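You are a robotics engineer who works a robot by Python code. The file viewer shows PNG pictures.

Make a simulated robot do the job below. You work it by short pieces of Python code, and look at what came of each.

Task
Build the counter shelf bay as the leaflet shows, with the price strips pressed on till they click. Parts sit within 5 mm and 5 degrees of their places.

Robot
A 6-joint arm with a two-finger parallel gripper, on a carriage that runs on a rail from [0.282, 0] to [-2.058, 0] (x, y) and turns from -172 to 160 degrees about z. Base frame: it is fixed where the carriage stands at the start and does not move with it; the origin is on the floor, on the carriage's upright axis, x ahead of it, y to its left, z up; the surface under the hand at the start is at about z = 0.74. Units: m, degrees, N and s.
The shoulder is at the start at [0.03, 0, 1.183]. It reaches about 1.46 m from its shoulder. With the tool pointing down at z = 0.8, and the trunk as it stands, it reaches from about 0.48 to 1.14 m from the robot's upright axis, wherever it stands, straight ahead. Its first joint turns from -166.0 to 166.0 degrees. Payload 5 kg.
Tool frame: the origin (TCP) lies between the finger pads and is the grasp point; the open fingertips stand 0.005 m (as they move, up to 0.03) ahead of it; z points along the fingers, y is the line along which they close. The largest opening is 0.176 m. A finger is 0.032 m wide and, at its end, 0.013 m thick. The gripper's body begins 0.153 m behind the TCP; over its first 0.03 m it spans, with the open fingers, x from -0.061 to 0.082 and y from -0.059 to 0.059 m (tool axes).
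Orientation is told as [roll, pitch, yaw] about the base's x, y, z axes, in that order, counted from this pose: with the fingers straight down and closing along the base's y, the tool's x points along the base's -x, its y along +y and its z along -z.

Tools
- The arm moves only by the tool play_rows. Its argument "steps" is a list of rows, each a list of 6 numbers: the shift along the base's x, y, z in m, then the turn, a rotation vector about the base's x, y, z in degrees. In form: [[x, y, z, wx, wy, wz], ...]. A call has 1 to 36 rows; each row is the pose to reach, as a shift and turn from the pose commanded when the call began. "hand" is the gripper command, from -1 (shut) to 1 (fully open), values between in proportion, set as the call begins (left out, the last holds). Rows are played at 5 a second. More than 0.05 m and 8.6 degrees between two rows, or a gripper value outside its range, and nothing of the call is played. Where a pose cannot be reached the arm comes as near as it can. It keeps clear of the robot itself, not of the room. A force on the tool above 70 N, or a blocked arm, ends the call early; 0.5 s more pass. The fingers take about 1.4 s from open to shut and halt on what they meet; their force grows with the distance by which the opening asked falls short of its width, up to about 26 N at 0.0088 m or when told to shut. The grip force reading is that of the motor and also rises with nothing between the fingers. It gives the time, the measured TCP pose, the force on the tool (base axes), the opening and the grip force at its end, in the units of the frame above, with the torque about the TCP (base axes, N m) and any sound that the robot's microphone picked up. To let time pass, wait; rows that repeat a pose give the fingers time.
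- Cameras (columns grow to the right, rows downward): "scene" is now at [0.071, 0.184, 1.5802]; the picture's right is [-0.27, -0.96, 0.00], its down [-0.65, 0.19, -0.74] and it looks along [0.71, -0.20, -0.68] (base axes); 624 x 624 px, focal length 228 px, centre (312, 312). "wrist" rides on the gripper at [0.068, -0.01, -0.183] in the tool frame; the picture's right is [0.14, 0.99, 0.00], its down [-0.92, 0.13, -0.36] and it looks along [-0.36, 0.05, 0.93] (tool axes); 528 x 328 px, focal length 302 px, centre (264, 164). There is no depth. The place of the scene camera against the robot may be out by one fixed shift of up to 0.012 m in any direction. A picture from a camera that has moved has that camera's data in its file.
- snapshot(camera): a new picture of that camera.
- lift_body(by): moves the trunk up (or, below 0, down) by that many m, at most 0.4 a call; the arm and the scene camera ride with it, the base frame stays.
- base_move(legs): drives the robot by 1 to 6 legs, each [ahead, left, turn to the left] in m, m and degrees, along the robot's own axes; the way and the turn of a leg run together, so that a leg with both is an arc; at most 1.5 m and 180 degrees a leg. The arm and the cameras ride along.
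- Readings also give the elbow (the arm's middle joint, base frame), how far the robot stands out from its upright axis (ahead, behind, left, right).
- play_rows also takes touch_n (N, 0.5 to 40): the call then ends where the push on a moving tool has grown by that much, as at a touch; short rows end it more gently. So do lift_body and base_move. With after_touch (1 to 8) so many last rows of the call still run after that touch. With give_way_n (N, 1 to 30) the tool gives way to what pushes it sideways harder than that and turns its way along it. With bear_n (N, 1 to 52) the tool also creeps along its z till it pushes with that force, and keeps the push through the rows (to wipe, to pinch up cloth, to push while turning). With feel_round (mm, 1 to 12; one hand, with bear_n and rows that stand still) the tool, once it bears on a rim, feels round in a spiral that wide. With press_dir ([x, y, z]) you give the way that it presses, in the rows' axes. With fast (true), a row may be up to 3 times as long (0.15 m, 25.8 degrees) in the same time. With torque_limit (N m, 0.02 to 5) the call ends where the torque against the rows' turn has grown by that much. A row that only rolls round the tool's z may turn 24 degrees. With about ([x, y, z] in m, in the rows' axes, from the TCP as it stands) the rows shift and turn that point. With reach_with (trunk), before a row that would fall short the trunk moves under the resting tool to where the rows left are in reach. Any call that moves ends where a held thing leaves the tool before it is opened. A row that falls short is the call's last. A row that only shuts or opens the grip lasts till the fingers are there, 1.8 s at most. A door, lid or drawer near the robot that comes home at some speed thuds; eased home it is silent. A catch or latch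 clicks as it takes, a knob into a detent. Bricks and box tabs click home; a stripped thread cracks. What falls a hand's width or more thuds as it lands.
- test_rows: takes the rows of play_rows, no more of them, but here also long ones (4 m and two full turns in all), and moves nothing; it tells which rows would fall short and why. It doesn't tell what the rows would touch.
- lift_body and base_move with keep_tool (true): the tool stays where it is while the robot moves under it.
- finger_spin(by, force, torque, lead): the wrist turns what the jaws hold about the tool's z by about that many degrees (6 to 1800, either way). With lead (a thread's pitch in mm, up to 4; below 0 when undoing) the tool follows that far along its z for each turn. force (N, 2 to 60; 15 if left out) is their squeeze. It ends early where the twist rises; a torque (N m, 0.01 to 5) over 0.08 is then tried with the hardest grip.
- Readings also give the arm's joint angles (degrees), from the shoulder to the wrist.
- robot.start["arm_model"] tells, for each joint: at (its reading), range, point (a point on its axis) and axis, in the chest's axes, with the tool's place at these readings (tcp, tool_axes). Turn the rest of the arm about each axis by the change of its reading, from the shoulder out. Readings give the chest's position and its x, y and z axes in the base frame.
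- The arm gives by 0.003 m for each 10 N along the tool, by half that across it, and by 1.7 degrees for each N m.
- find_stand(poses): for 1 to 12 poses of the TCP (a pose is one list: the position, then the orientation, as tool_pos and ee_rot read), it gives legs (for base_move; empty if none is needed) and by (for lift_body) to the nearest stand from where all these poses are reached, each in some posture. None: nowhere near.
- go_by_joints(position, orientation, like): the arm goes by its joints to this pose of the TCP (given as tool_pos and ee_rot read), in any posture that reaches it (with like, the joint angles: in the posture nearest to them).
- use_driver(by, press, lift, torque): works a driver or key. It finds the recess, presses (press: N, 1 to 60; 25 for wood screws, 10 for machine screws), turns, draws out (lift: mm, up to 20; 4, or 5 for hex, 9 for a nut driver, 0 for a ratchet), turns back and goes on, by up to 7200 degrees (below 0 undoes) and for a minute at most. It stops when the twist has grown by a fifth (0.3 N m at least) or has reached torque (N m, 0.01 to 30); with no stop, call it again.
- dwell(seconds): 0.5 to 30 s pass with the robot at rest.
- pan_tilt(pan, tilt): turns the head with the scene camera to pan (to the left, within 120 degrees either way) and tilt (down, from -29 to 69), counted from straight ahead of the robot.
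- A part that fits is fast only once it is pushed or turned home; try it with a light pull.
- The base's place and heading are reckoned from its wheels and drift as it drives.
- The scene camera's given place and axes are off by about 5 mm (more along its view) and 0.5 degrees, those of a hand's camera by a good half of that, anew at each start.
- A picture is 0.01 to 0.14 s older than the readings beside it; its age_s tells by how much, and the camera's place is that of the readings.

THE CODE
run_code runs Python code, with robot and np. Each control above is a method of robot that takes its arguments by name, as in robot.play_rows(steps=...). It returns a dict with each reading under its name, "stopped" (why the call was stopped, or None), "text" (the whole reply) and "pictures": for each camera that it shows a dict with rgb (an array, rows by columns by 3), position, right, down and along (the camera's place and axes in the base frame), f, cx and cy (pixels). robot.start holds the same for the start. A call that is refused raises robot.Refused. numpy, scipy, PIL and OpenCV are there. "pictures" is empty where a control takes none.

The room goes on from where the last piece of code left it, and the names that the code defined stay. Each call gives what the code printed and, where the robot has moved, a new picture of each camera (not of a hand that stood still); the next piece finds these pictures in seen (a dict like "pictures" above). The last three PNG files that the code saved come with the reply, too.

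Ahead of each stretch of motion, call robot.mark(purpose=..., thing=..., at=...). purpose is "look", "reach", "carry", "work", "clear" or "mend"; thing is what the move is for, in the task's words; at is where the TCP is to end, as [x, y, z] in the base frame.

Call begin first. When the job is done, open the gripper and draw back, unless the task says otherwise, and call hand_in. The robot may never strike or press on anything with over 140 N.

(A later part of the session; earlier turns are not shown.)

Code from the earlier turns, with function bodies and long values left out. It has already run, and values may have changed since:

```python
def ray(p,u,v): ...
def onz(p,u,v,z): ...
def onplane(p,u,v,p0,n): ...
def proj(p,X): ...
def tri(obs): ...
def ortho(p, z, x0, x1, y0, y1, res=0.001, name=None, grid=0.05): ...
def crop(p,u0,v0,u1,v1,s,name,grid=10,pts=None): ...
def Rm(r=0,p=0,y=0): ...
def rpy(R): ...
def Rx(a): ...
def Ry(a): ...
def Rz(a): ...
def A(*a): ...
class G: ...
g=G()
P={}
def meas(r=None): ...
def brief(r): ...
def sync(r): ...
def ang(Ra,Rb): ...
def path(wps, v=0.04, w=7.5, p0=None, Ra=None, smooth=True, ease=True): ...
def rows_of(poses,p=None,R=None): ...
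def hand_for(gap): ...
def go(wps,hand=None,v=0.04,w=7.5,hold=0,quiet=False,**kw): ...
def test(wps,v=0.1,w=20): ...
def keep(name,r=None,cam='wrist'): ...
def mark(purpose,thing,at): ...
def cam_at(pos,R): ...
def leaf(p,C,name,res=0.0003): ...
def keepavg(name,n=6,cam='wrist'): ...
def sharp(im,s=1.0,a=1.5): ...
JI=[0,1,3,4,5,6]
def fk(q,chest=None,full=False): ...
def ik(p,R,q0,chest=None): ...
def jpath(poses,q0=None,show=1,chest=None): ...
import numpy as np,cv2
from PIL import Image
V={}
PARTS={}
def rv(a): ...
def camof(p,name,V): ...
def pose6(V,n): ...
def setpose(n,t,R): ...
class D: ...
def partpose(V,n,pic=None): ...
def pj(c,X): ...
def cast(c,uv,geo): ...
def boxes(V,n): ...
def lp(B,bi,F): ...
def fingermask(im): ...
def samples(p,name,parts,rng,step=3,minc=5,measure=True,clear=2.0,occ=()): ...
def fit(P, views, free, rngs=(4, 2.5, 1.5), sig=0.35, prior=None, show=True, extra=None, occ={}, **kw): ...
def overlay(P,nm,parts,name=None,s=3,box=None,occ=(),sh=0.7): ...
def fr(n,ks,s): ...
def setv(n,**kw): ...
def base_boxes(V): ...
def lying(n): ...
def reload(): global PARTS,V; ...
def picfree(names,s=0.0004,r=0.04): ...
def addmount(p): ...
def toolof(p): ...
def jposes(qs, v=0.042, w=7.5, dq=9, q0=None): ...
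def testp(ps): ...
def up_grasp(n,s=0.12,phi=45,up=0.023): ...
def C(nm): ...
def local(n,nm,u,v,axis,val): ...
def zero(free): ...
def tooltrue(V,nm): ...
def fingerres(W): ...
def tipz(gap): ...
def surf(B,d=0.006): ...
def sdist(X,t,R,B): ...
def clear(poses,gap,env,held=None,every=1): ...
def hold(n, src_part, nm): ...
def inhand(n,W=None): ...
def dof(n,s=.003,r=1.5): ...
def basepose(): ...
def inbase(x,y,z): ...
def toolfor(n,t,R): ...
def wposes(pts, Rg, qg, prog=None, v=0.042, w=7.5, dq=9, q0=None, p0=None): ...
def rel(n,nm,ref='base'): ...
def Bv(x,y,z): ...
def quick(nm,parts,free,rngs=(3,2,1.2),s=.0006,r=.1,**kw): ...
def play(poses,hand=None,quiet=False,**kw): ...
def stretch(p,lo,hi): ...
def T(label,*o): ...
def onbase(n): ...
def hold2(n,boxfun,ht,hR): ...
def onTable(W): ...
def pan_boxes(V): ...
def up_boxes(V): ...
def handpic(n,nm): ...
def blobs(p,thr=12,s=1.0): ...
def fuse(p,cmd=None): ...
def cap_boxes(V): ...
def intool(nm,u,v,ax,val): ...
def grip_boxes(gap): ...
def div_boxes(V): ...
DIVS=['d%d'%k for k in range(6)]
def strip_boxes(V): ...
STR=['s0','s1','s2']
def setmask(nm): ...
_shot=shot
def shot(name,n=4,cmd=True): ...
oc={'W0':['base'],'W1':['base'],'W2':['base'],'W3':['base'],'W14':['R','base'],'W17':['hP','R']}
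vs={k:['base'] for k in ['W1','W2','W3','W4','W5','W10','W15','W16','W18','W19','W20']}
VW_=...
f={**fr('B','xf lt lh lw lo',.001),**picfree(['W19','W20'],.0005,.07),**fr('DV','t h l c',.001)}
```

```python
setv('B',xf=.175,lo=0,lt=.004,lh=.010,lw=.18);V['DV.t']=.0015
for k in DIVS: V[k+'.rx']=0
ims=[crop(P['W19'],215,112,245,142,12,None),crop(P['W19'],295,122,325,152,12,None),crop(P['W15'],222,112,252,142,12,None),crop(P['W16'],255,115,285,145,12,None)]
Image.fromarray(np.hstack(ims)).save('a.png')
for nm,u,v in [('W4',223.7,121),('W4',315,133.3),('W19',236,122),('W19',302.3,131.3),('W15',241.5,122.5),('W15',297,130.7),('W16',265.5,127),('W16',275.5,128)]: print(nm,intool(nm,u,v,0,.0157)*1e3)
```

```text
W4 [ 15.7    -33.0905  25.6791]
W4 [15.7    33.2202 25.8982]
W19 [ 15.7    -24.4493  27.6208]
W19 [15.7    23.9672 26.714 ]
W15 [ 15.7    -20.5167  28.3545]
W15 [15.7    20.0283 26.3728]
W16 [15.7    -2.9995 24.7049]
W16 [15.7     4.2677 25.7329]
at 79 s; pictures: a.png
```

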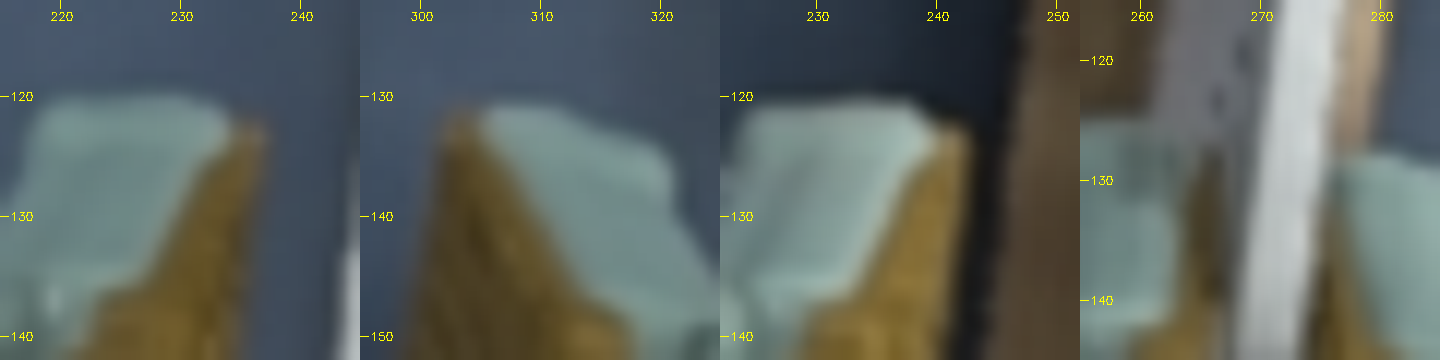

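```python
def tipz(gap): return float(np.interp(gap,[0,.04,.066,.12,.176],[.0285,.030,.029,.021,.005]))
FRAME=['base','R','L','BP','CAP']
def strip_grasp(n):
    t,R=partpose(V,n);Rg=Rz(V[n+'.rz']+90)@Rm(0,0,0);return t+[0,0,0.0175],Rg
pg,Rg=strip_grasp('s0');pre=pg+[0,0,.05]
p1=g.p.copy()
ps=[(p1,g.R)]*2+path([(p1+[0,0,0.06],g.R,.03),(p1+[-0.03,-0.15,0.075],g.R),(A(0.99,-0.40,1.08),Rg),(pre+[0,0,.06],Rg),(pre,Rg,.03)],v=.048)
jpath(ps,show=4);clear(ps+[(pg,Rg)],.046,FRAME+STR);testp(ps)
mark('clear','cap rail',p1+[0,0,.06])
play(ps[:5],hand=hand_for(.05),quiet=True)
mark('reach','price strip',pg)
play(ps[5:],hand=hand_for(.03));shot('W23')
overlay(P,'W23',FRAME+STR,'a.png',3,[0,0,528,328])
```

```text
0 [ 1.038 -0.064  1.097] [ 0. 20. 87.] [ -4.  37.  93. -25.  55. -68.] d0  
4 [ 1.034 -0.085  1.159] [ 0. 20. 87.] [ -2.  34.  91. -23.  60. -72.] d2  
8 [ 1.004 -0.261  1.149] [ 0. 15. 88.] [ 13.  33.  93. -19.  53. -89.] d8  
12 [ 0.991 -0.41   1.053] [ 0.  0. 90.] [  28.   42.   86.   -0.   52. -119.] d4  
16 [ 0.997 -0.462  0.889] [ 0.  0. 90.] [  31.   53.   85.   -0.   42. -122.] d2  
18 [ 0.997 -0.462  0.848] [ 0.  0. 90.] [  31.   55.   85.   -0.   39. -122.] d1  
0 g:5 CAP | 1 g:5 CAP | 2 g:5 CAP | 3 g:19 CAP | 4 g:30 CAP | 5 g:32 CAP | 6 g:36 CAP | 7 g:37 CAP | 8 g:31 CAP | 9 g:35 CAP | 10 g:70 CAP | 11 g:107 CAP | 12 g:131 CAP | 13 g:131 CAP | 14 g:125 CAP | 15 g:115 s0 | 16 g:81 s1 | 17 g:52 s1 | 18 g:39 s1 | 19 g:3 s1
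19 every row is in reach
time 83.9 | tool_pos [0.9955, -0.4619, 0.847] | ee_rot [0.3, -0.1, 90.5] | force [0.2, -0.4, -0.7] | torque [0.01, -0.01, -0.02] | f_gap 0.0294 | f_force 0.1 | joint angles [31.0, 55.6, 0.0, 84.9, 0.0, 39.8, -121.6]
   >> joints allow a turn about the tool's z of: [290.0, -50.0]
W23 measured minus commanded: mm [-0.9  0.3 -0.4] deg [0.11 0.36 0.02]
at 84 s; pictures: scene, wrist, a.png
```

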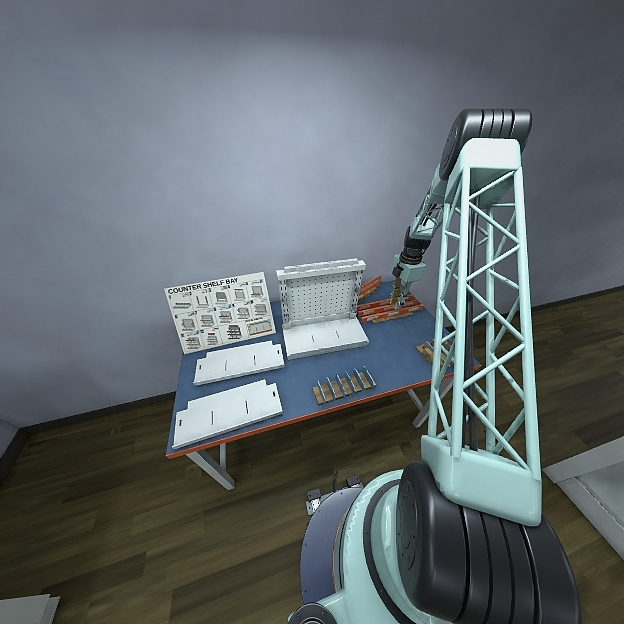

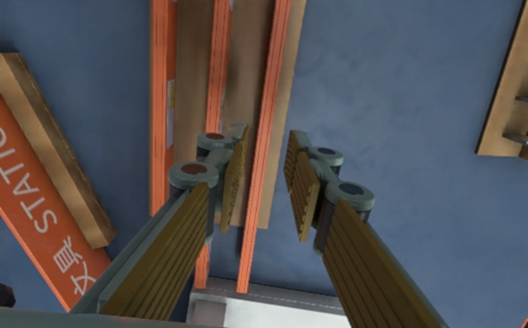

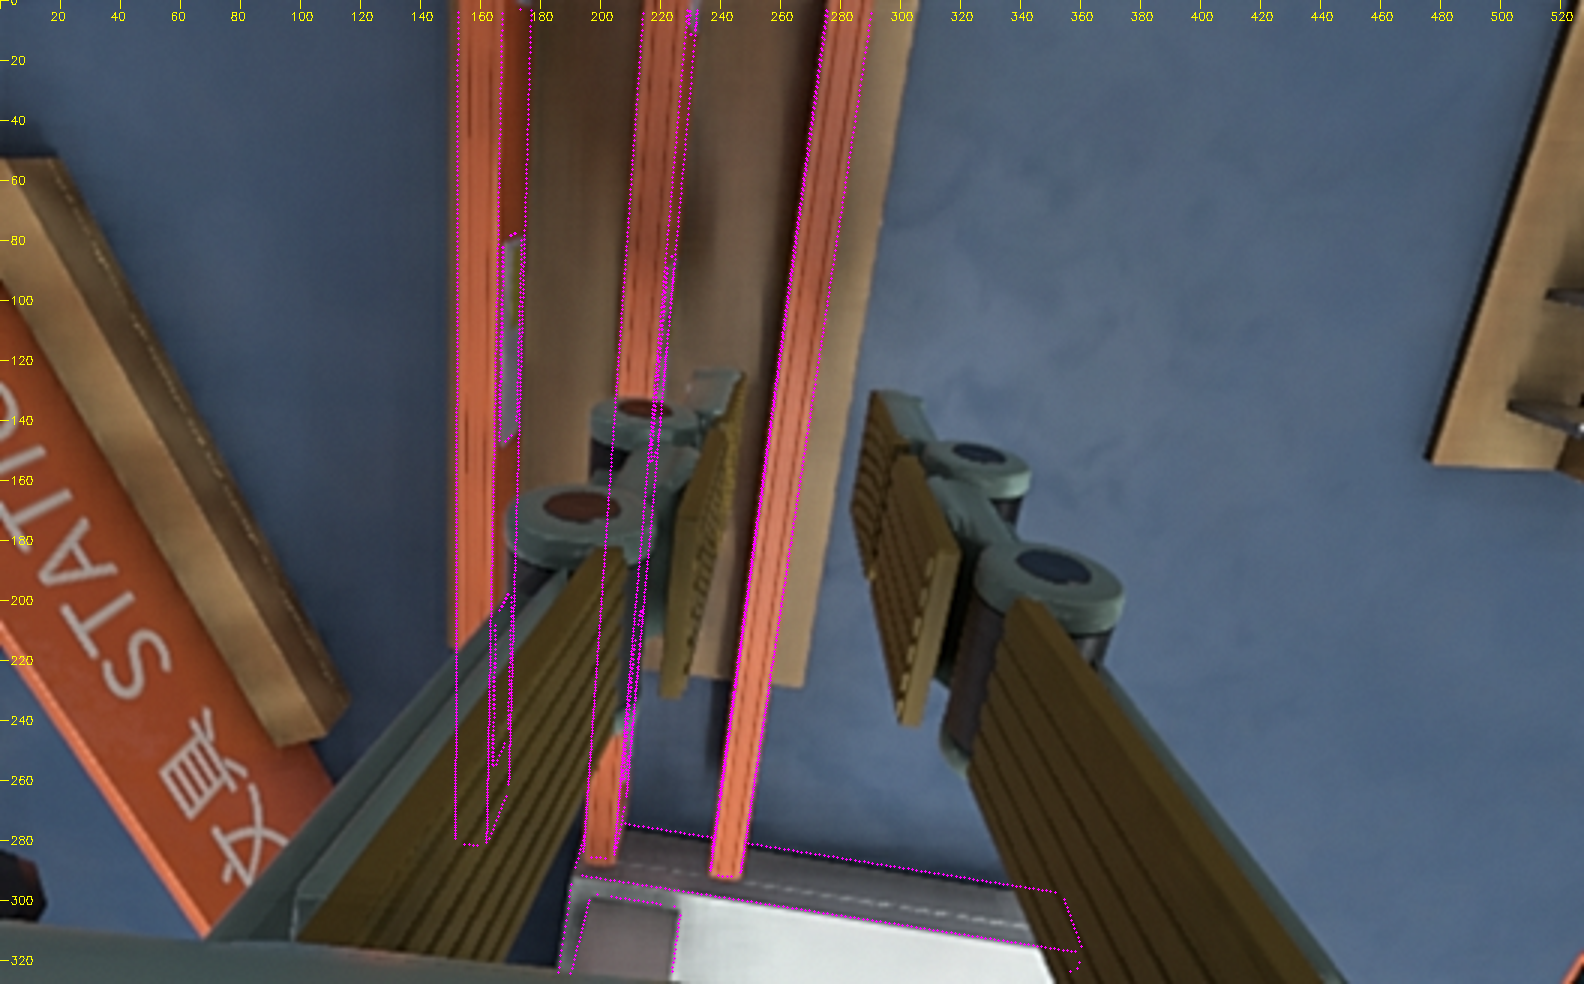

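```python
vs={k:STR for k in ['W0','W1','W2','W3','W6','W7','W14','W17']};vs['W23']=STR+['base']
oc={'W0':['base'],'W1':['base'],'W2':['base'],'W3':['base'],'W14':['R','base'],'W17':['hP','R']}
for k in STR: V[k+'.z']=.7803;V[k+'.ry']=0;V[k+'.x']=.9966+.045*int(k[1])
V['ST.t']=.0057
f={**fr('ST','t h lw l0 l1',.001),**picfree(['W23'],.0006,.08)}
for k in STR: f.update({**fr(k,'x y',.002),k+'.z':.0005,k+'.rz':.5,k+'.ry':1.})
fit(P,vs,f,(3,2,1.2),occ=oc,clear=1.2,show=2)
print((tooltrue(V,'W23')[0]-g.p)*1e3)
overlay(P,'W23',STR,'a.png',10,[140,0,300,70])
```

```text
W0/s0 n118 m0.15  W0/s1 n133 m0.30  W0/s2 n163 m0.32  W1/s0 n88 m0.23  W1/s1 n71 m0.13  W1/s2 n98 m0.17  W2/s0 n26 m0.34  W2/s1 n26 m0.32  W2/s2 n37 m0.15  W3/s0 n21 m0.38  W3/s1 n50 m0.26  W3/s2 n56 m0.21  W6/s1 n35 m0.19  W6/s2 n236 m0.18  W7/s0 n5 m0.49  W7/s1 n188 m0.15  W7/s2 n271 m0.16  W14/s0 n21 m0.38  W14/s1 n73 m0.28  W14/s2 n51 m0.39  W17/s1 n8 m0.14  W17/s2 n23 m0.21  W23/s0 n113 m0.17  W23/s1 n111 m0.16  W23/s2 n230 m0.24  W23/base n113 m0.19
ST.t=5.3(0.0)  ST.h=35.2(0.2)  ST.lw=31.0(0.2)  ST.l0=5.0(1.0)  ST.l1=25.4(0.1)  W23.dx=-0.2(0.3)  W23.dy=-0.4(0.4)  W23.dz=-0.1(0.4)  W23.drx=-0.08(0.06)  W23.dry=-0.08(0.05)  W23.drz=0.01(0.02)  s0.x=997.2(0.1)  s0.y=-462.2(0.3)  s0.z=780.0(0.1)  s0.rz=0.56(0.03)  s0.ry=-1.46(0.42)  s1.x=1042.3(0.1)  s1.y=-462.8(0.2)  s1.z=779.1(0.1)  s1.rz=0.43(0.02)  s1.ry=-1.51(0.22)  s2.x=1087.8(0.1)  s2.y=-462.2(0.2)  s2.z=779.1(0.1)  s2.rz=0.51(0.02)  s2.ry=-1.39(0.26)
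[-0.8952 -0.4265 -0.6341]
at 84 s; pictures: a.png
```

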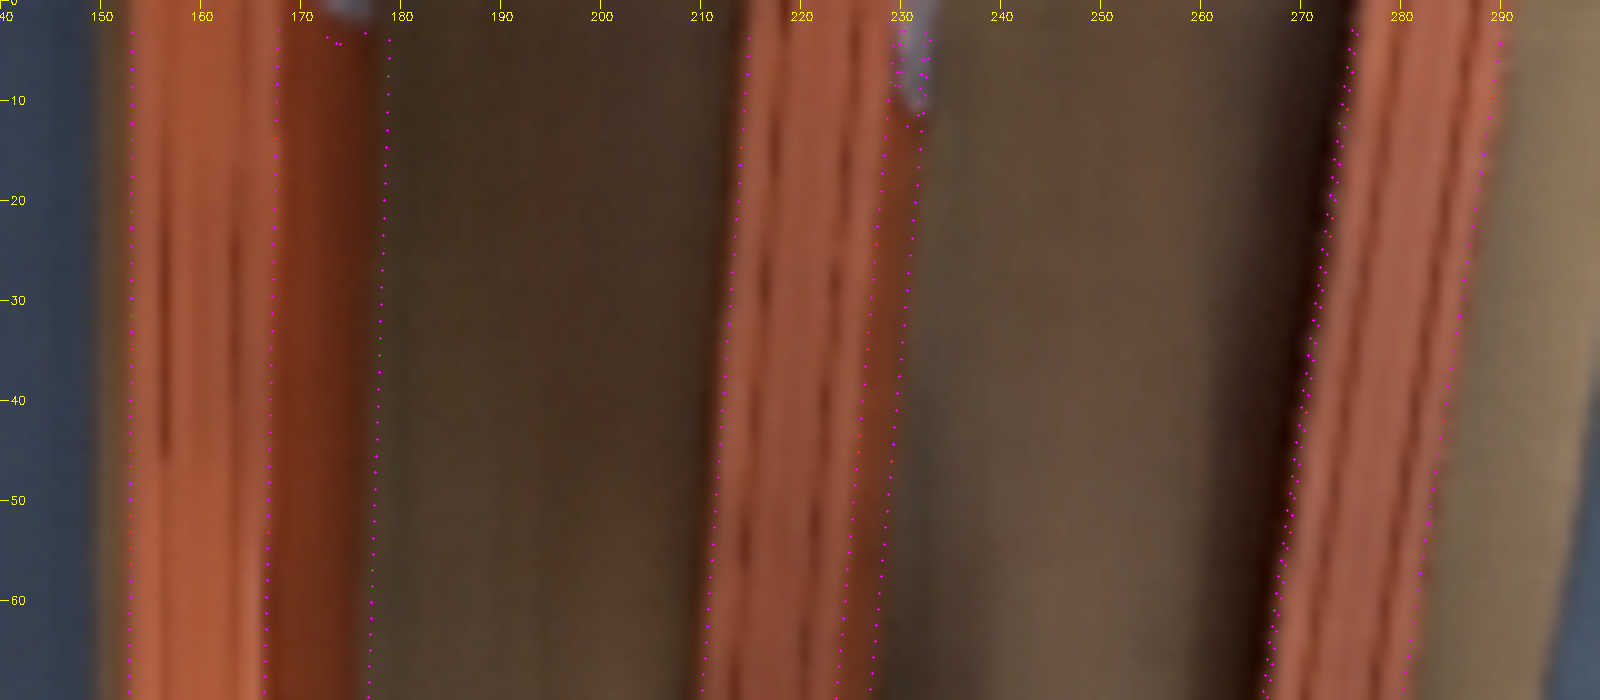

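```python
setv('ST',h=.030,t=.0055);V['s0.z']=.7797
g.p=g.p+[-.0005,0,-.0005]
pg,Rg=strip_grasp('s0');pg[0]-=.0003
go([(pg+[0,0,.015],Rg),(pg,Rg,.012)],v=.03,quiet=True);go([(pg,None)],hand=-1);shot('W24')
ht=Rg.T@(partpose(V,'s0')[0]-g.p);ht[1]=0
hold2('hS',strip_boxes,ht,(Rz(90)@Rm(0,0,0)).T)
quick('W24',['base','hS','s2'],{'hS.x':.0005,'hS.rz':.3,'hS.z':.0007},rngs=(2,1.2));print(inhand('hS'))
overlay(P,'W24',['base','hS','s1','s2'],'a.png',3,[0,0,528,328])
```

```text
time 85.7 | tool_pos [0.9975, -0.4622, 0.7975] | ee_rot [0.3, -0.1, 90.5] | force [-0.9, -0.3, 0.1] | torque [0.02, 0.0, -0.02] | f_gap 0.0109 | f_force 25.5 | joint angles [31.0, 58.8, 0.0, 84.5, 0.0, 36.9, -121.5]
   >> mean force: [-0.1, 0.17, -0.01]
   >> joints allow a turn about the tool's z of: [290.0, -50.0]
W24 measured minus commanded: mm [-0.2  0.1 -0. ] deg [ 0.13  0.26 -0.06]
W24/base n16 m0.12  W24/hS n100 m0.17  W24/s2 n220 m0.13
hS.x=0.2(0.1)  hS.rz=0.08(0.04)  hS.z=-0.0(0.7)  W24.dx=-0.2(0.3)  W24.dy=-0.5(0.4)  W24.dz=0.9(0.4)  W24.drx=-0.07(0.06)  W24.dry=-0.07(0.08)  W24.drz=0.04(0.03)
(array([ 0.    , -0.0002,  0.0175]), array([[-0.0015, -1.    ,  0.    ],
       [-1.    ,  0.0015,  0.    ],
       [ 0.    ,  0.    , -1.    ]]))
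at 86 s; pictures: scene, wrist, a.png
```

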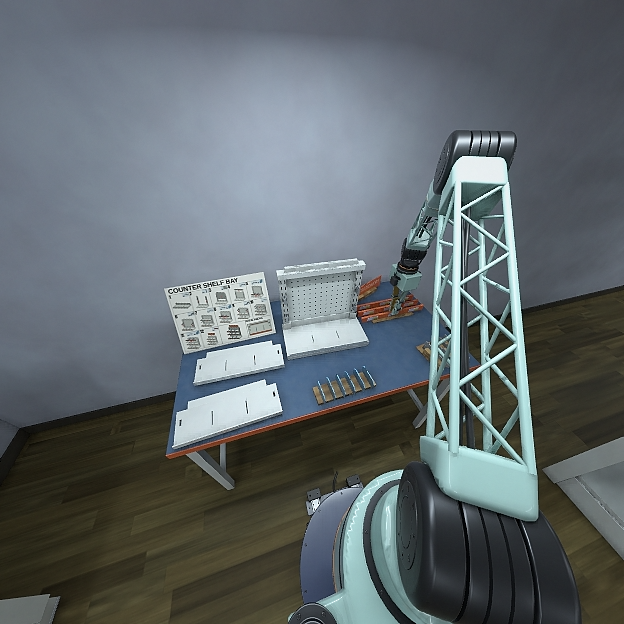

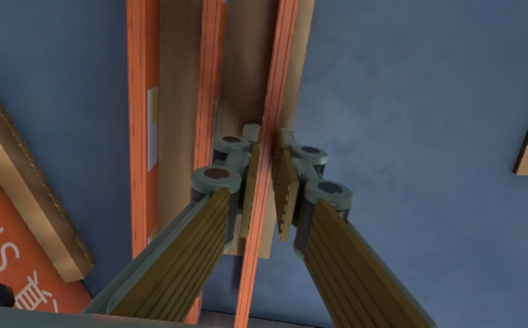

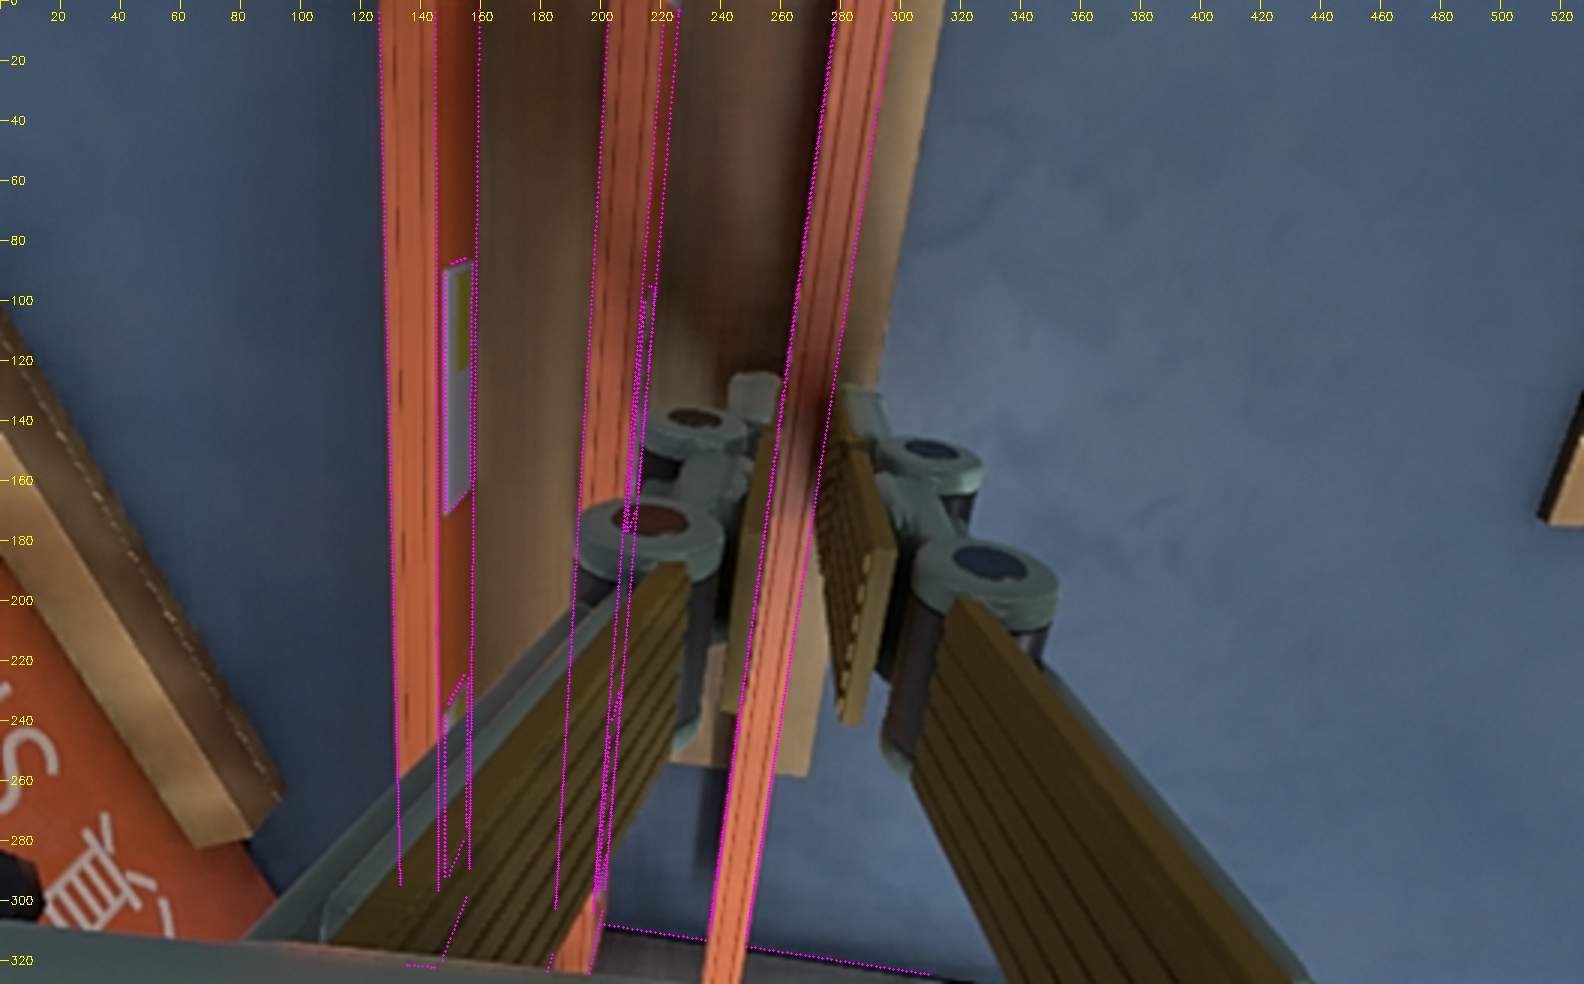

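```python
tb,Rb=basepose()
goal=toolfor('hS',inbase(-.1735,0,.075),Rb)
ps=path([(g.p+[0,0,0.042],g.R,.02),(A(0.90,-0.42,0.865),g.R),(goal[0]+[0,-0.12,0.033],goal[1]),(goal[0]+[0,-0.01,.025],goal[1]),(goal[0],goal[1],.015)],v=.045)
jpath(ps,show=4);clear(ps,.011,FRAME+['rack','s1']+DIVS,('s0',inhand('hS')));testp(ps)
mark('carry','price strip',goal[0]-[0,0,.032])
play(ps+[ps[-1]]);shot('W25')
quick('W25',['base','hS','L'],{'hS.x':.0005,'hS.rz':.3},rngs=(2,1.2),occ={'W25':['BP','CAP']});rel('hS','W25')
overlay(P,'W25',['base','hS','L'],'a.png',3,[0,0,528,328])
```

```text
0 [ 0.997 -0.462  0.808] [ 0.  0. 91.] [  31.   58.   85.   -0.   37. -122.] d1  
4 [ 0.91  -0.424  0.862] [ 0.  0. 91.] [  32.   49.  100.   -0.   31. -123.] d6  
8 [ 0.876 -0.264  0.865] [ 0.  0. 88.] [  22.   44.  115.   -0.   21. -110.] d4  
12 [ 0.864 -0.097  0.859] [ 0.  0. 87.] [  9.  42. 122.   0.  16. -95.] d4  
15 [ 0.864 -0.064  0.833] [ 0.  0. 87.] [  6.  45. 123.   0.  13. -92.] d1  
0 g:20 s1 h:21 base | 1 g:28 s1 h:22 base | 2 g:47 s1 h:29 base | 3 g:83 s1 h:35 base | 4 g:112 CAP h:45 base | 5 g:85 CAP h:47 base | 6 g:61 CAP h:45 base | 7 g:55 CAP h:42 base | 8 g:56 R h:40 base | 9 g:57 base h:38 base | 10 g:56 base h:38 base | 11 g:53 base h:35 base | 12 g:50 base h:32 base | 13 g:43 base h:24 base | 14 g:30 base h:11 base | 15 g:24 base h:5 base
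16 every row is in reach
time 89.4 | tool_pos [0.8636, -0.0643, 0.8335] | ee_rot [-0.1, -0.1, 86.7] | force [0.9, 1.1, 0.0] | torque [0.04, -0.02, 0.03] | f_gap 0.0109 | f_force 25.7 | joint angles [5.8, 44.6, 0.0, 122.5, 0.3, 12.8, -92.7]
   >> joints allow a turn about the tool's z of: [260.0, -80.0]
W25 measured minus commanded: mm [-0.2  0.  -0.2] deg [ 0.09 -0.07  0.05]
W25/base n331 m0.10  W25/hS n105 m0.10  W25/L n64 m0.18
hS.x=-0.1(0.0)  hS.rz=0.01(0.02)  W25.dx=0.4(0.3)  W25.dy=0.1(0.2)  W25.dz=-0.5(0.2)  W25.drx=-0.03(0.05)  W25.dry=-0.02(0.04)  W25.drz=-0.02(0.03)
hS in base mm [-173.4    0.1   74.2] deg [ 0.07 -0.08 -0.04]
at 89 s; pictures: scene, wrist, a.png
```

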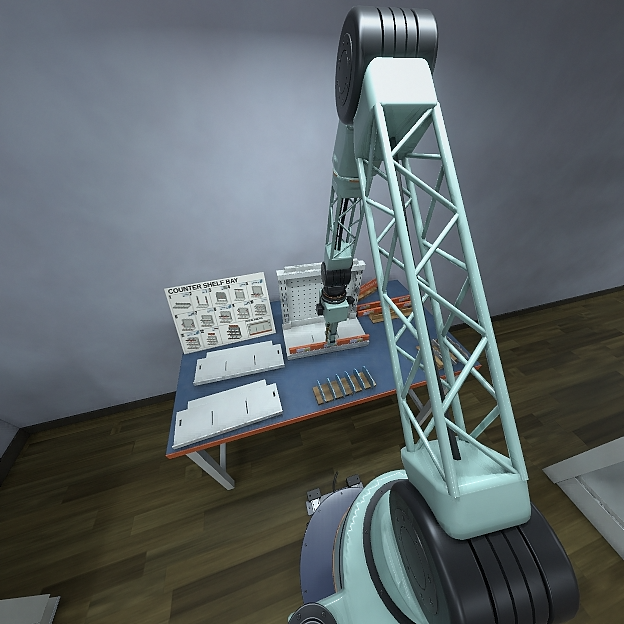

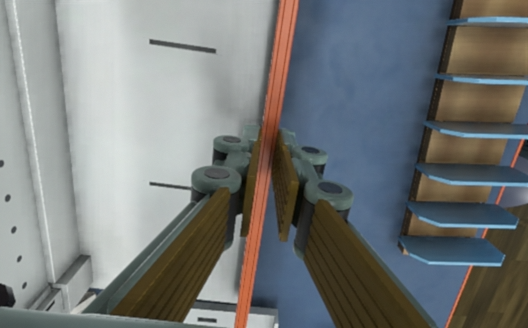

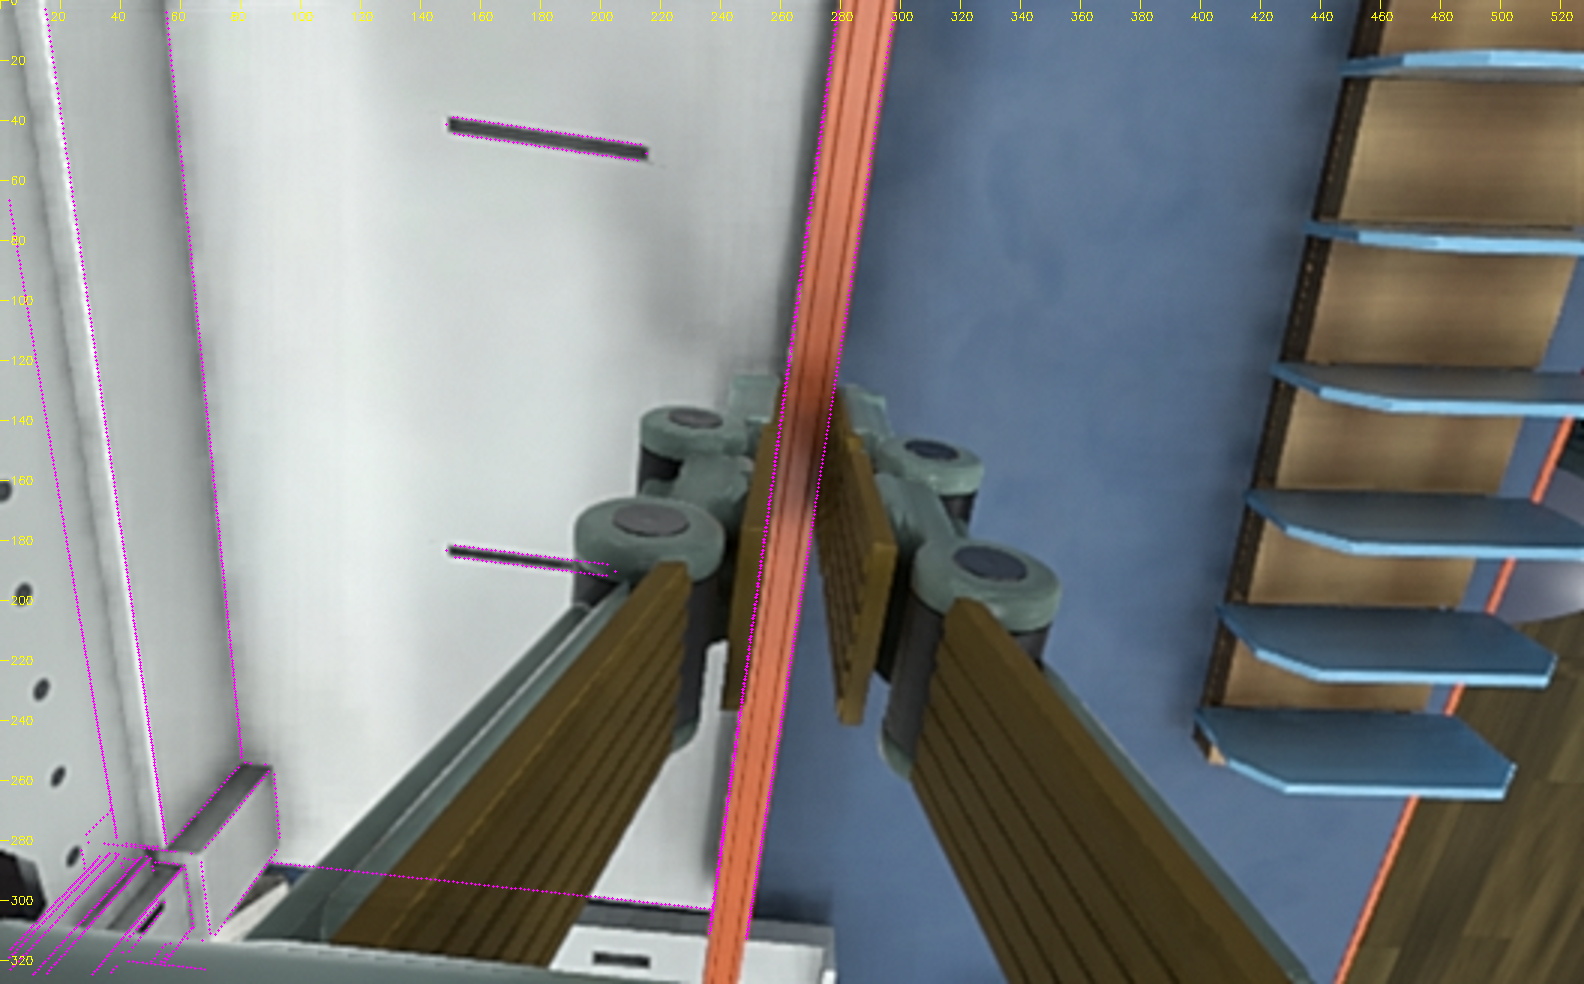

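```python
p0=g.p.copy()
r=go([(p0+Bv(-.6,0,-3),None,.003),(p0+Bv(-.6,0,-14),None,.004),(p0+Bv(.4,0,-19),None,.003),(p0+Bv(.4,0,-35),None,.002)],touch_n=6)
print((meas()[0]-p0)*1e3,(g.p-p0)*1e3)
shot('W26',cmd=False)
quick('W26',['base','hS','L'],{'hS.x':.0005,'hS.rz':.3,'hS.rx':.5},rngs=(2.5,1.2),s=.001,occ={'W26':['BP','CAP']});rel('hS','W26')
```

```text
time 92.8 | tool_pos [0.8636, -0.0633, 0.8014] | ee_rot [0.1, -0.1, 86.6] | force [0.1, 1.7, -3.2] | torque [0.0, 0.05, 0.01] | f_gap 0.0109 | f_force 25.5 | joint angles [5.7, 47.5, 0.0, 122.2, 0.3, 10.4, -92.7]
   >> joints allow a turn about the tool's z of: [260.0, -80.0]
   >> heard: snap
   >> stopped in row 15: the force on the tool changed by as much as was asked; the commanded pose now lies on the row's line, as far along as the tool got
[ -0.2803   0.7279 -31.2507] [  0.3993  -0.0233 -31.2507]
W26 measured minus commanded: mm [-1.1  1.3 -0.8] deg [0.11 0.1  0.1 ]
W26/base n302 m0.10  W26/hS n105 m0.08
hS.x=-0.0(0.0)  hS.rz=0.02(0.05)  hS.rx=0.00(0.50)  W26.dx=1.3(0.4)  W26.dy=-0.5(0.3)  W26.dz=-0.1(0.2)  W26.drx=0.04(0.06)  W26.dry=0.02(0.06)  W26.drz=-0.01(0.04)
hS in base mm [-173.3    0.9   42.9] deg [0.14 0.13 0.03]
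at 93 s; pictures: scene, wrist
```

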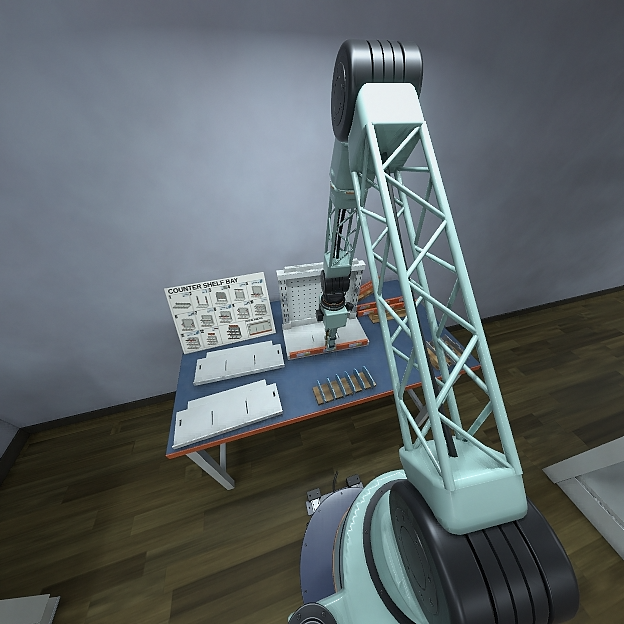

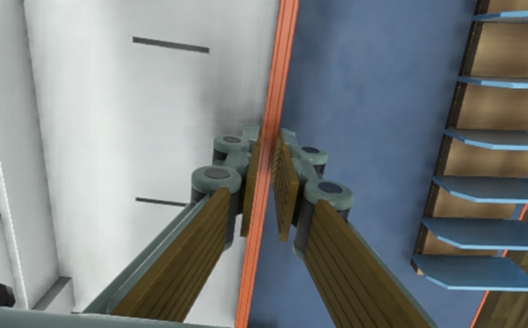

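```python
r=robot.dwell(seconds=0.5);g.last=r;brief(r)
setv('S0',x=-.173,y=0,z=.043);PARTS['S0']=(strip_boxes,onbase('S0'));FRAME.append('S0')
for n in ['d0','d2','d5']:
    t,R=partpose(V,n)
    for pit in (-15,0,20,30):
        q,e=ik(t+[0,0,.04],R@Rm(0,pit,0),[10,45,0,130,0,pit-10,0]);print(n,pit,np.round(q[JI]),round(e,2))
for y in(-.06,.06):
    for pit in (-15,0,20,30):
        q,e=ik(inbase(-.1,y,.07),Rb@Rm(0,pit,0),[10,45,0,130,0,pit+10,0]);print(y,pit,np.round(q[JI]),round(e,2))
```

```text
time 93.3 | tool_pos [0.8636, -0.0633, 0.8014] | ee_rot [0.1, -0.1, 86.6] | force [1.3, 2.0, -2.5] | torque [-0.01, 0.05, 0.05] | f_gap 0.0109 | f_force 26.1 | joint angles [5.7, 47.5, 0.0, 122.2, 0.3, 10.4, -92.7]
   >> mean force: [-0.17, 1.11, -2.67]
d0 -15 [ 24.  49. 151. -12. -34. -16.] 0.0
d0 0 [ 20.  46. 141.  -0.  -8. -23.] 0.0
d0 20 [ 15.  49. 128. -16.  23.  -2.] 0.0
d0 30 [ 14.  52. 121. -14.  36.  -3.] 0.0
d2 -15 [ 14.  50. 154.  -7. -39. -11.] 0.0
d2 0 [ 11.  46. 144.  -0. -11. -13.] 0.0
d2 20 [  8.  49. 130. -10.  21.  -0.] 0.0
d2 30 [  7.  52. 123.  -9.  34.  -1.] 0.0
d5 -15 [ -5.  51. 156.   1. -42.   1.] 0.0
d5 0 [ -5.  47. 146.  -0. -12.   2.] 0.0
d5 20 [ -4.  49. 132.   1.  20.  -0.] 0.0
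d5 30 [ -4.  52. 125.   1.  34.   0.] 0.0
-0.06 -15 [ 11.  48. 123. -20.  -6.  12.] 0.0
-0.06 0 [ 10.  49. 112.   0.  19.  -7.] 0.0
-0.06 20 [ 9. 56. 96. -3. 49. -4.] 0.0
-0.06 30 [ 9. 60. 87. -3. 63. -3.] 0.0
0.06 -15 [  0.  47. 124.   7.  -6.  -4.] 0.0
0.06 0 [  1.  49. 113.   0.  18.   3.] 0.0
0.06 20 [ 1. 55. 96.  1. 48.  1.] 0.0
0.06 30 [ 1. 60. 87.  1. 63.  1.] 0.0
at 93 s; pictures: scene, wrist
```

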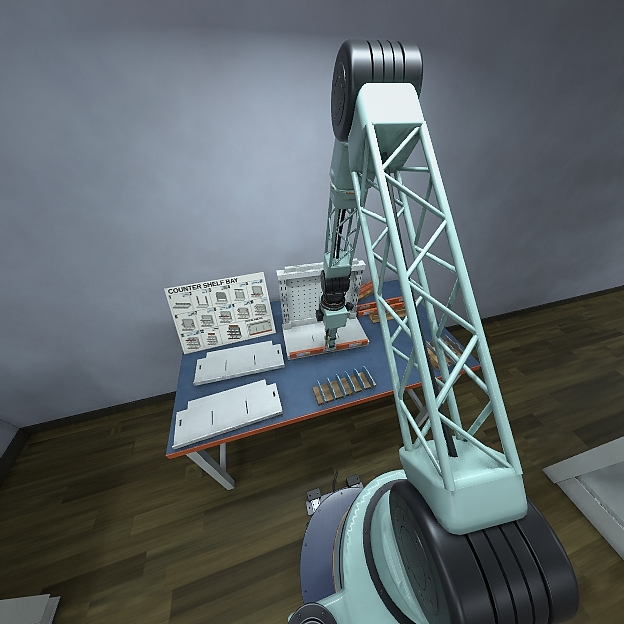

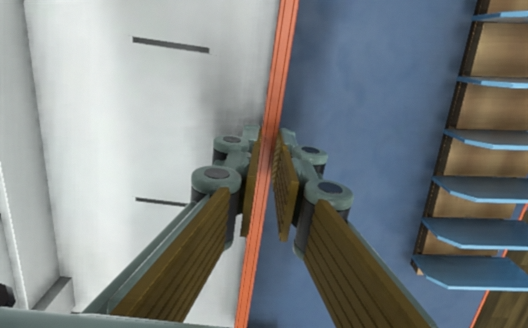

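```python
def div_grasp(n,dx=0):
    t,R=partpose(V,n);R=Rz(V[n+'.rz']);return t+R@A(dx,0,.0435),R@Rm(0,0,0)
pg,Rg=div_grasp('d0');pre=pg+[0,0,.04]
p1=g.p.copy()
ps=[(p1,g.R)]*2+path([(p1+[0,0,0.03],g.R,.02),(pre+[0.03,0.015,0.025],Rg),(pre,Rg,.02)],v=.04,w=8)
jpath(ps,show=3);clear(ps+[(pg,Rg)],.022,FRAME+DIVS);testp(ps)
for n in DIVS[3:]:
    a,b=div_grasp(n);test([(a+[0,0,.04],b),(a,b)])
```

```text
0 [ 0.864 -0.064  0.801] [ 0.  0. 87.] [  6.  47. 122.   0.  10. -92.] d0  
3 [ 0.864 -0.064  0.83 ] [ 0.  0. 87.] [  6.  45. 123.   0.  13. -92.] d2  
6 [ 0.825 -0.086  0.84 ] [ 0.  0. 64.] [  8.  43. 127.   0.  10. -73.] d7  
9 [ 0.785 -0.109  0.849] [ 0.  0. 42.] [ 11.  41. 132.   0.   7. -53.] d6  
12 [ 0.745 -0.132  0.857] [ 0.  0. 19.] [ 14.  40. 136.   0.   5. -34.] d6  
15 [ 0.705 -0.154  0.855] [0. 0. 3.] [ 18.  39. 140.   0.   1. -21.] d2  
17 [ 0.686 -0.164  0.838] [0. 0. 3.] [ 20.  41. 142.  -0.  -3. -23.] d1  
0 g:2 base | 1 g:2 base | 2 g:5 S0 | 3 g:19 S0 | 4 g:22 S0 | 5 g:25 S0 | 6 g:28 S0 | 7 g:34 S0 | 8 g:44 S0 | 9 g:49 d1 | 10 g:42 d1 | 11 g:36 d1 | 12 g:34 d1 | 13 g:36 d1 | 14 g:38 d1 | 15 g:30 d0 | 16 g:20 d0 | 17 g:17 d0 | 18 g:9 d0
18 every row is in reach
every row is in reach
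every row is in reach
every row is in reach
at 93 s; pictures: scene, wrist
```

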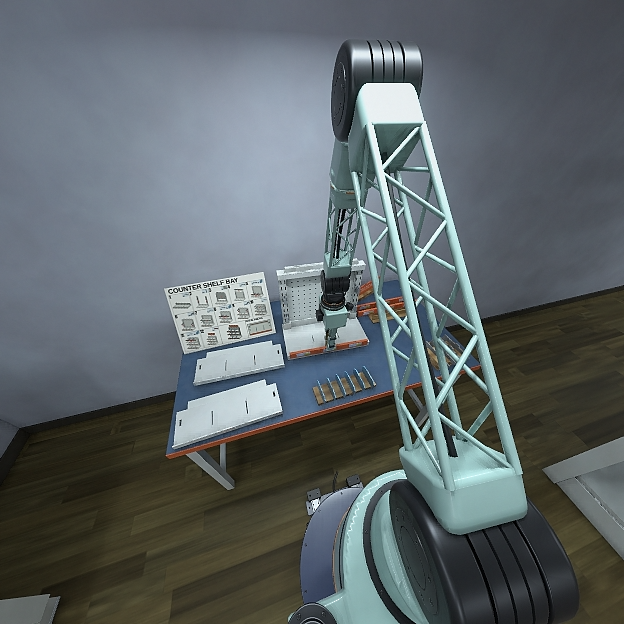

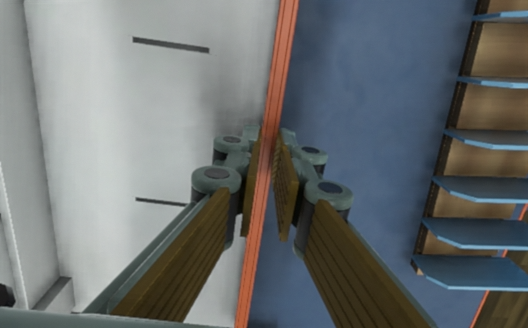

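```python
mark('clear','price strip',p1+[0,0,.03])
play(ps[:4],hand=hand_for(.022),quiet=True)
mark('reach','divider',pg)
play(ps[4:]);shot('W27')
quick('W27',DIVS[:4]+['base','S0'],{},rngs=(2.5,1.2),occ={'W27':['drack']});print((tooltrue(V,'W27')[0]-g.p)*1e3)
overlay(P,'W27',DIVS+['base','S0'],'a.png',3,[0,0,528,328],occ=['drack'])
```

```text
time 98.2 | tool_pos [0.6845, -0.1652, 0.8387] | ee_rot [0.2, -0.1, 2.8] | force [0.4, -0.9, 1.1] | torque [0.05, -0.03, 0.02] | f_gap 0.022 | f_force 0.0 | joint angles [19.9, 40.9, 0.0, 141.6, -0.7, -2.5, -22.1]
   >> joints allow a turn about the tool's z of: [210.0, -160.0]
W27 measured minus commanded: mm [-0.1 -0.3  0.2] deg [ 0.15 -0.02 -0.07]
W27/d0 n64 m0.18  W27/d1 n32 m0.32  W27/d2 n54 m0.26  W27/d3 n68 m0.18  W27/base n54 m0.89  W27/S0 n178 m0.17
W27.dx=-0.6(0.4)  W27.dy=0.4(0.2)  W27.dz=-0.8(0.2)  W27.drx=-0.02(0.05)  W27.dry=0.02(0.05)  W27.drz=0.11(0.03)
[-0.7907  0.1536 -0.6394]
at 98 s; pictures: scene, wrist, a.png
```

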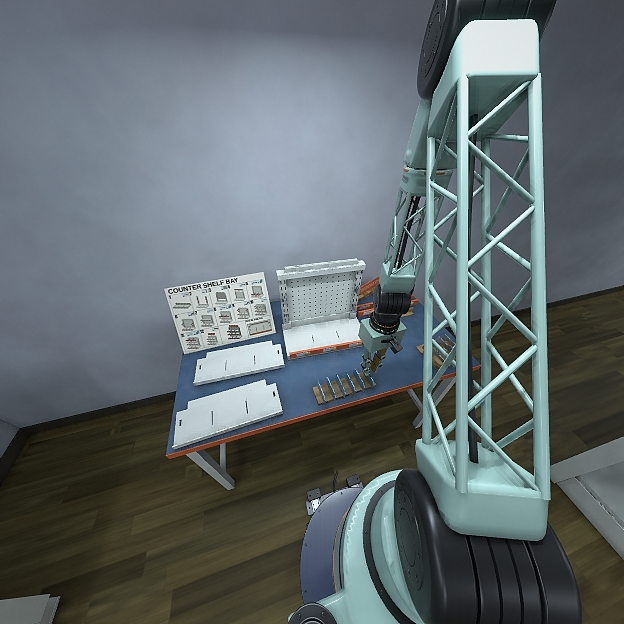

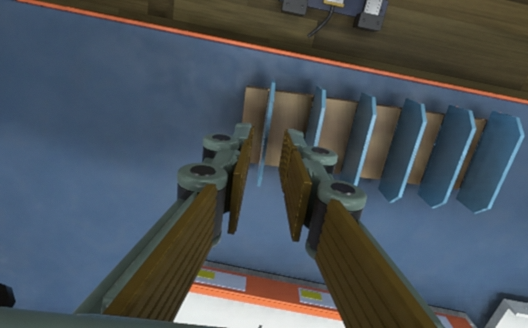

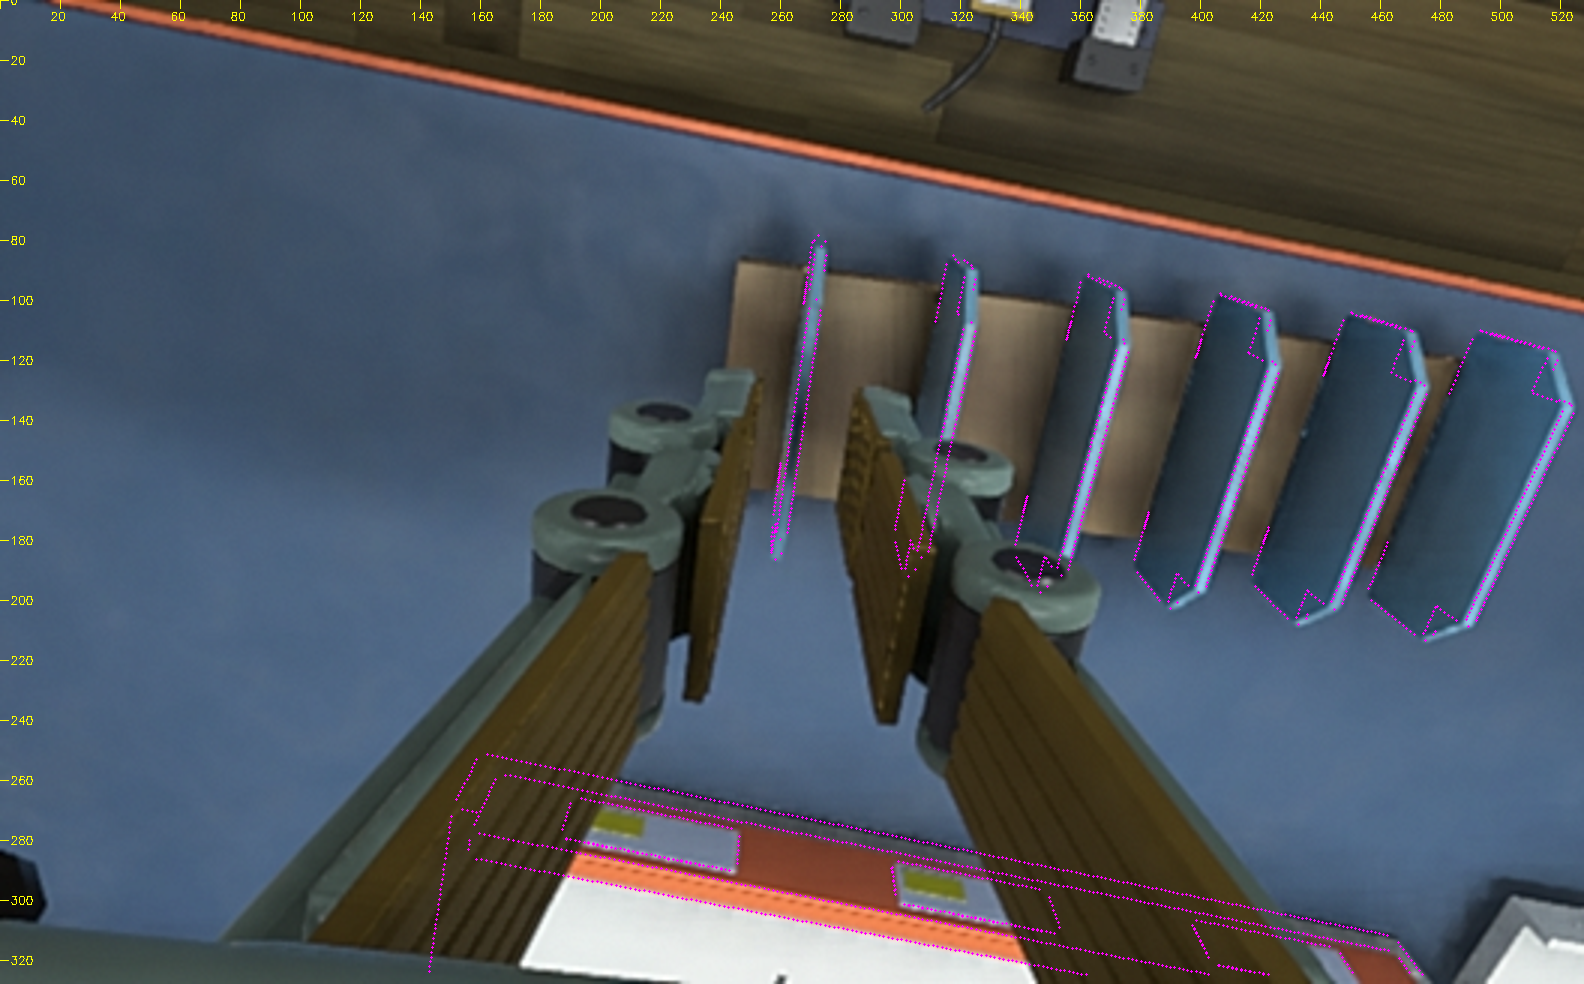

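```python
def resync(nm,k=0.7):
    d=tooltrue(V,nm)[0]-g.p;g.p=g.p+k*d
def pick_div(n,tag,dx=0):
    pg,Rg=div_grasp(n,dx)
    go([(pg+[0,0,.012],Rg),(pg,Rg,.012)],v=.028,quiet=True);go([(pg,None)],hand=-1);shot(tag)
    ht=Rg.T@(partpose(V,n)[0]-g.p);ht[1]=0
    hold2('hD',div_boxes,ht,Rm(0,0,0).T)
def carry_div(tag,slot,Rs,level_parts,lift=.055,show=False):
    goal=toolfor('hD',slot+[0,0,.014],Rs)
    ztop=max(g.p[2]+lift,goal[0][2]+.035)
    p1=g.p+[0,0,.028];p2=g.p*0.75+goal[0]*0.25;p2[2]=ztop;p3=goal[0]*.85+g.p*.15;p3[2]=goal[0][2]+.035
    if goal[0][2]>g.p[2]+.05: p2=g.p*0.7+goal[0]*0.3;p2[2]=goal[0][2]+.025
    ps=path([(p1,g.R,.02),(p2,g.R),(p3,goal[1]),(goal[0]+[0,0,.012],goal[1],.03),(goal[0],goal[1],.012)],v=.042)
    if show: jpath(ps,show=3);clear(ps,.003,FRAME,('d0',inhand('hD')))
    mark('carry','divider',goal[0]-[0,0,.014])
    play(ps+[ps[-1]]);shot(tag)
    quick(tag,level_parts+['hD'],{'hD.x':.0007,'hD.y':.0004,'hD.rz':.3},rngs=(2,1.2),occ={tag:[f for f in FRAME if f not in level_parts]})
resync('W27')
pick_div('d0','W28')
tb,Rb=basepose()
carry_div('W29',inbase(-.1,-.06,.030),Rb,['base','S0','R'],show=True);rel('hD','W29')
overlay(P,'W29',['base','S0','hD','R'],'a.png',4,[130,0,440,260],occ=['BP'])
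```

```text
time 99.8 | tool_pos [0.6851, -0.1643, 0.7998] | ee_rot [0.0, 0.2, 2.9] | force [0.1, -0.3, 0.4] | torque [-0.04, -0.04, 0.02] | f_gap 0.0028 | f_force 19.7 | joint angles [19.7, 45.6, 0.0, 141.1, 0.5, -6.5, -23.1]
   >> mean force: [-0.11, 0.01, -0.06]
   >> joints allow a turn about the tool's z of: [200.0, -150.0]
W28 measured minus commanded: mm [ 0.  -0.1  0.2] deg [-0.02  0.2   0.02]
0 [ 0.686 -0.164  0.809] [0. 0. 3.] [ 20.  45. 141.  -0.  -6. -23.] d1  
3 [ 0.753 -0.154  0.863] [0. 0. 3.] [ 16.  39. 134.   0.   7. -19.] d5  
6 [ 0.868 -0.138  0.863] [ 0.  0. -2.] [ 12.  42. 121.   0.  17. -10.] d5  
9 [ 0.934 -0.128  0.833] [ 0.  0. -3.] [ 10.  47. 112.  -0.  20.  -7.] d1  
10 [ 0.934 -0.128  0.828] [ 0.  0. -3.] [ 10.  48. 112.   0.  20.  -7.] d0  
0 g:150 S0 h:122 S0 | 1 g:150 S0 h:122 S0 | 2 g:121 S0 h:91 S0 | 3 g:97 S0 h:66 S0 | 4 g:68 S0 h:40 S0 | 5 g:52 S0 h:26 S0 | 6 g:51 S0 h:26 S0 | 7 g:52 S0 h:25 S0 | 8 g:29 CAP h:21 base | 9 g:21 CAP h:9 base | 10 g:21 CAP h:4 base
time 102.4 | tool_pos [0.9339, -0.1278, 0.8303] | ee_rot [0.2, -0.1, -3.6] | force [-0.3, 1.0, 0.0] | torque [-0.01, -0.03, -0.03] | f_gap 0.0028 | f_force 19.6 | joint angles [10.3, 47.6, 0.0, 112.1, 0.6, 20.3, -7.5]
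   >> joints allow a turn about the tool's z of: [180.0, -160.0]
W29 measured minus commanded: mm [0.1 0.1 0.5] deg [ 0.22 -0.12 -0.2 ]
W29/base n311 m0.15  W29/S0 n209 m0.55  W29/R n132 m0.21  W29/hD n42 m0.18
hD.x=-0.1(0.2)  hD.y=0.1(0.1)  hD.rz=-0.12(0.23)  W29.dx=0.6(0.2)  W29.dy=0.7(0.1)  W29.dz=0.6(0.1)  W29.drx=0.00(0.02)  W29.dry=0.03(0.05)  W29.drz=0.08(0.01)
hD in base mm [-99.6 -58.8  45.1] deg [ 0.23 -0.07 -0.24]
at 102 s; pictures: scene, wrist, a.png
```

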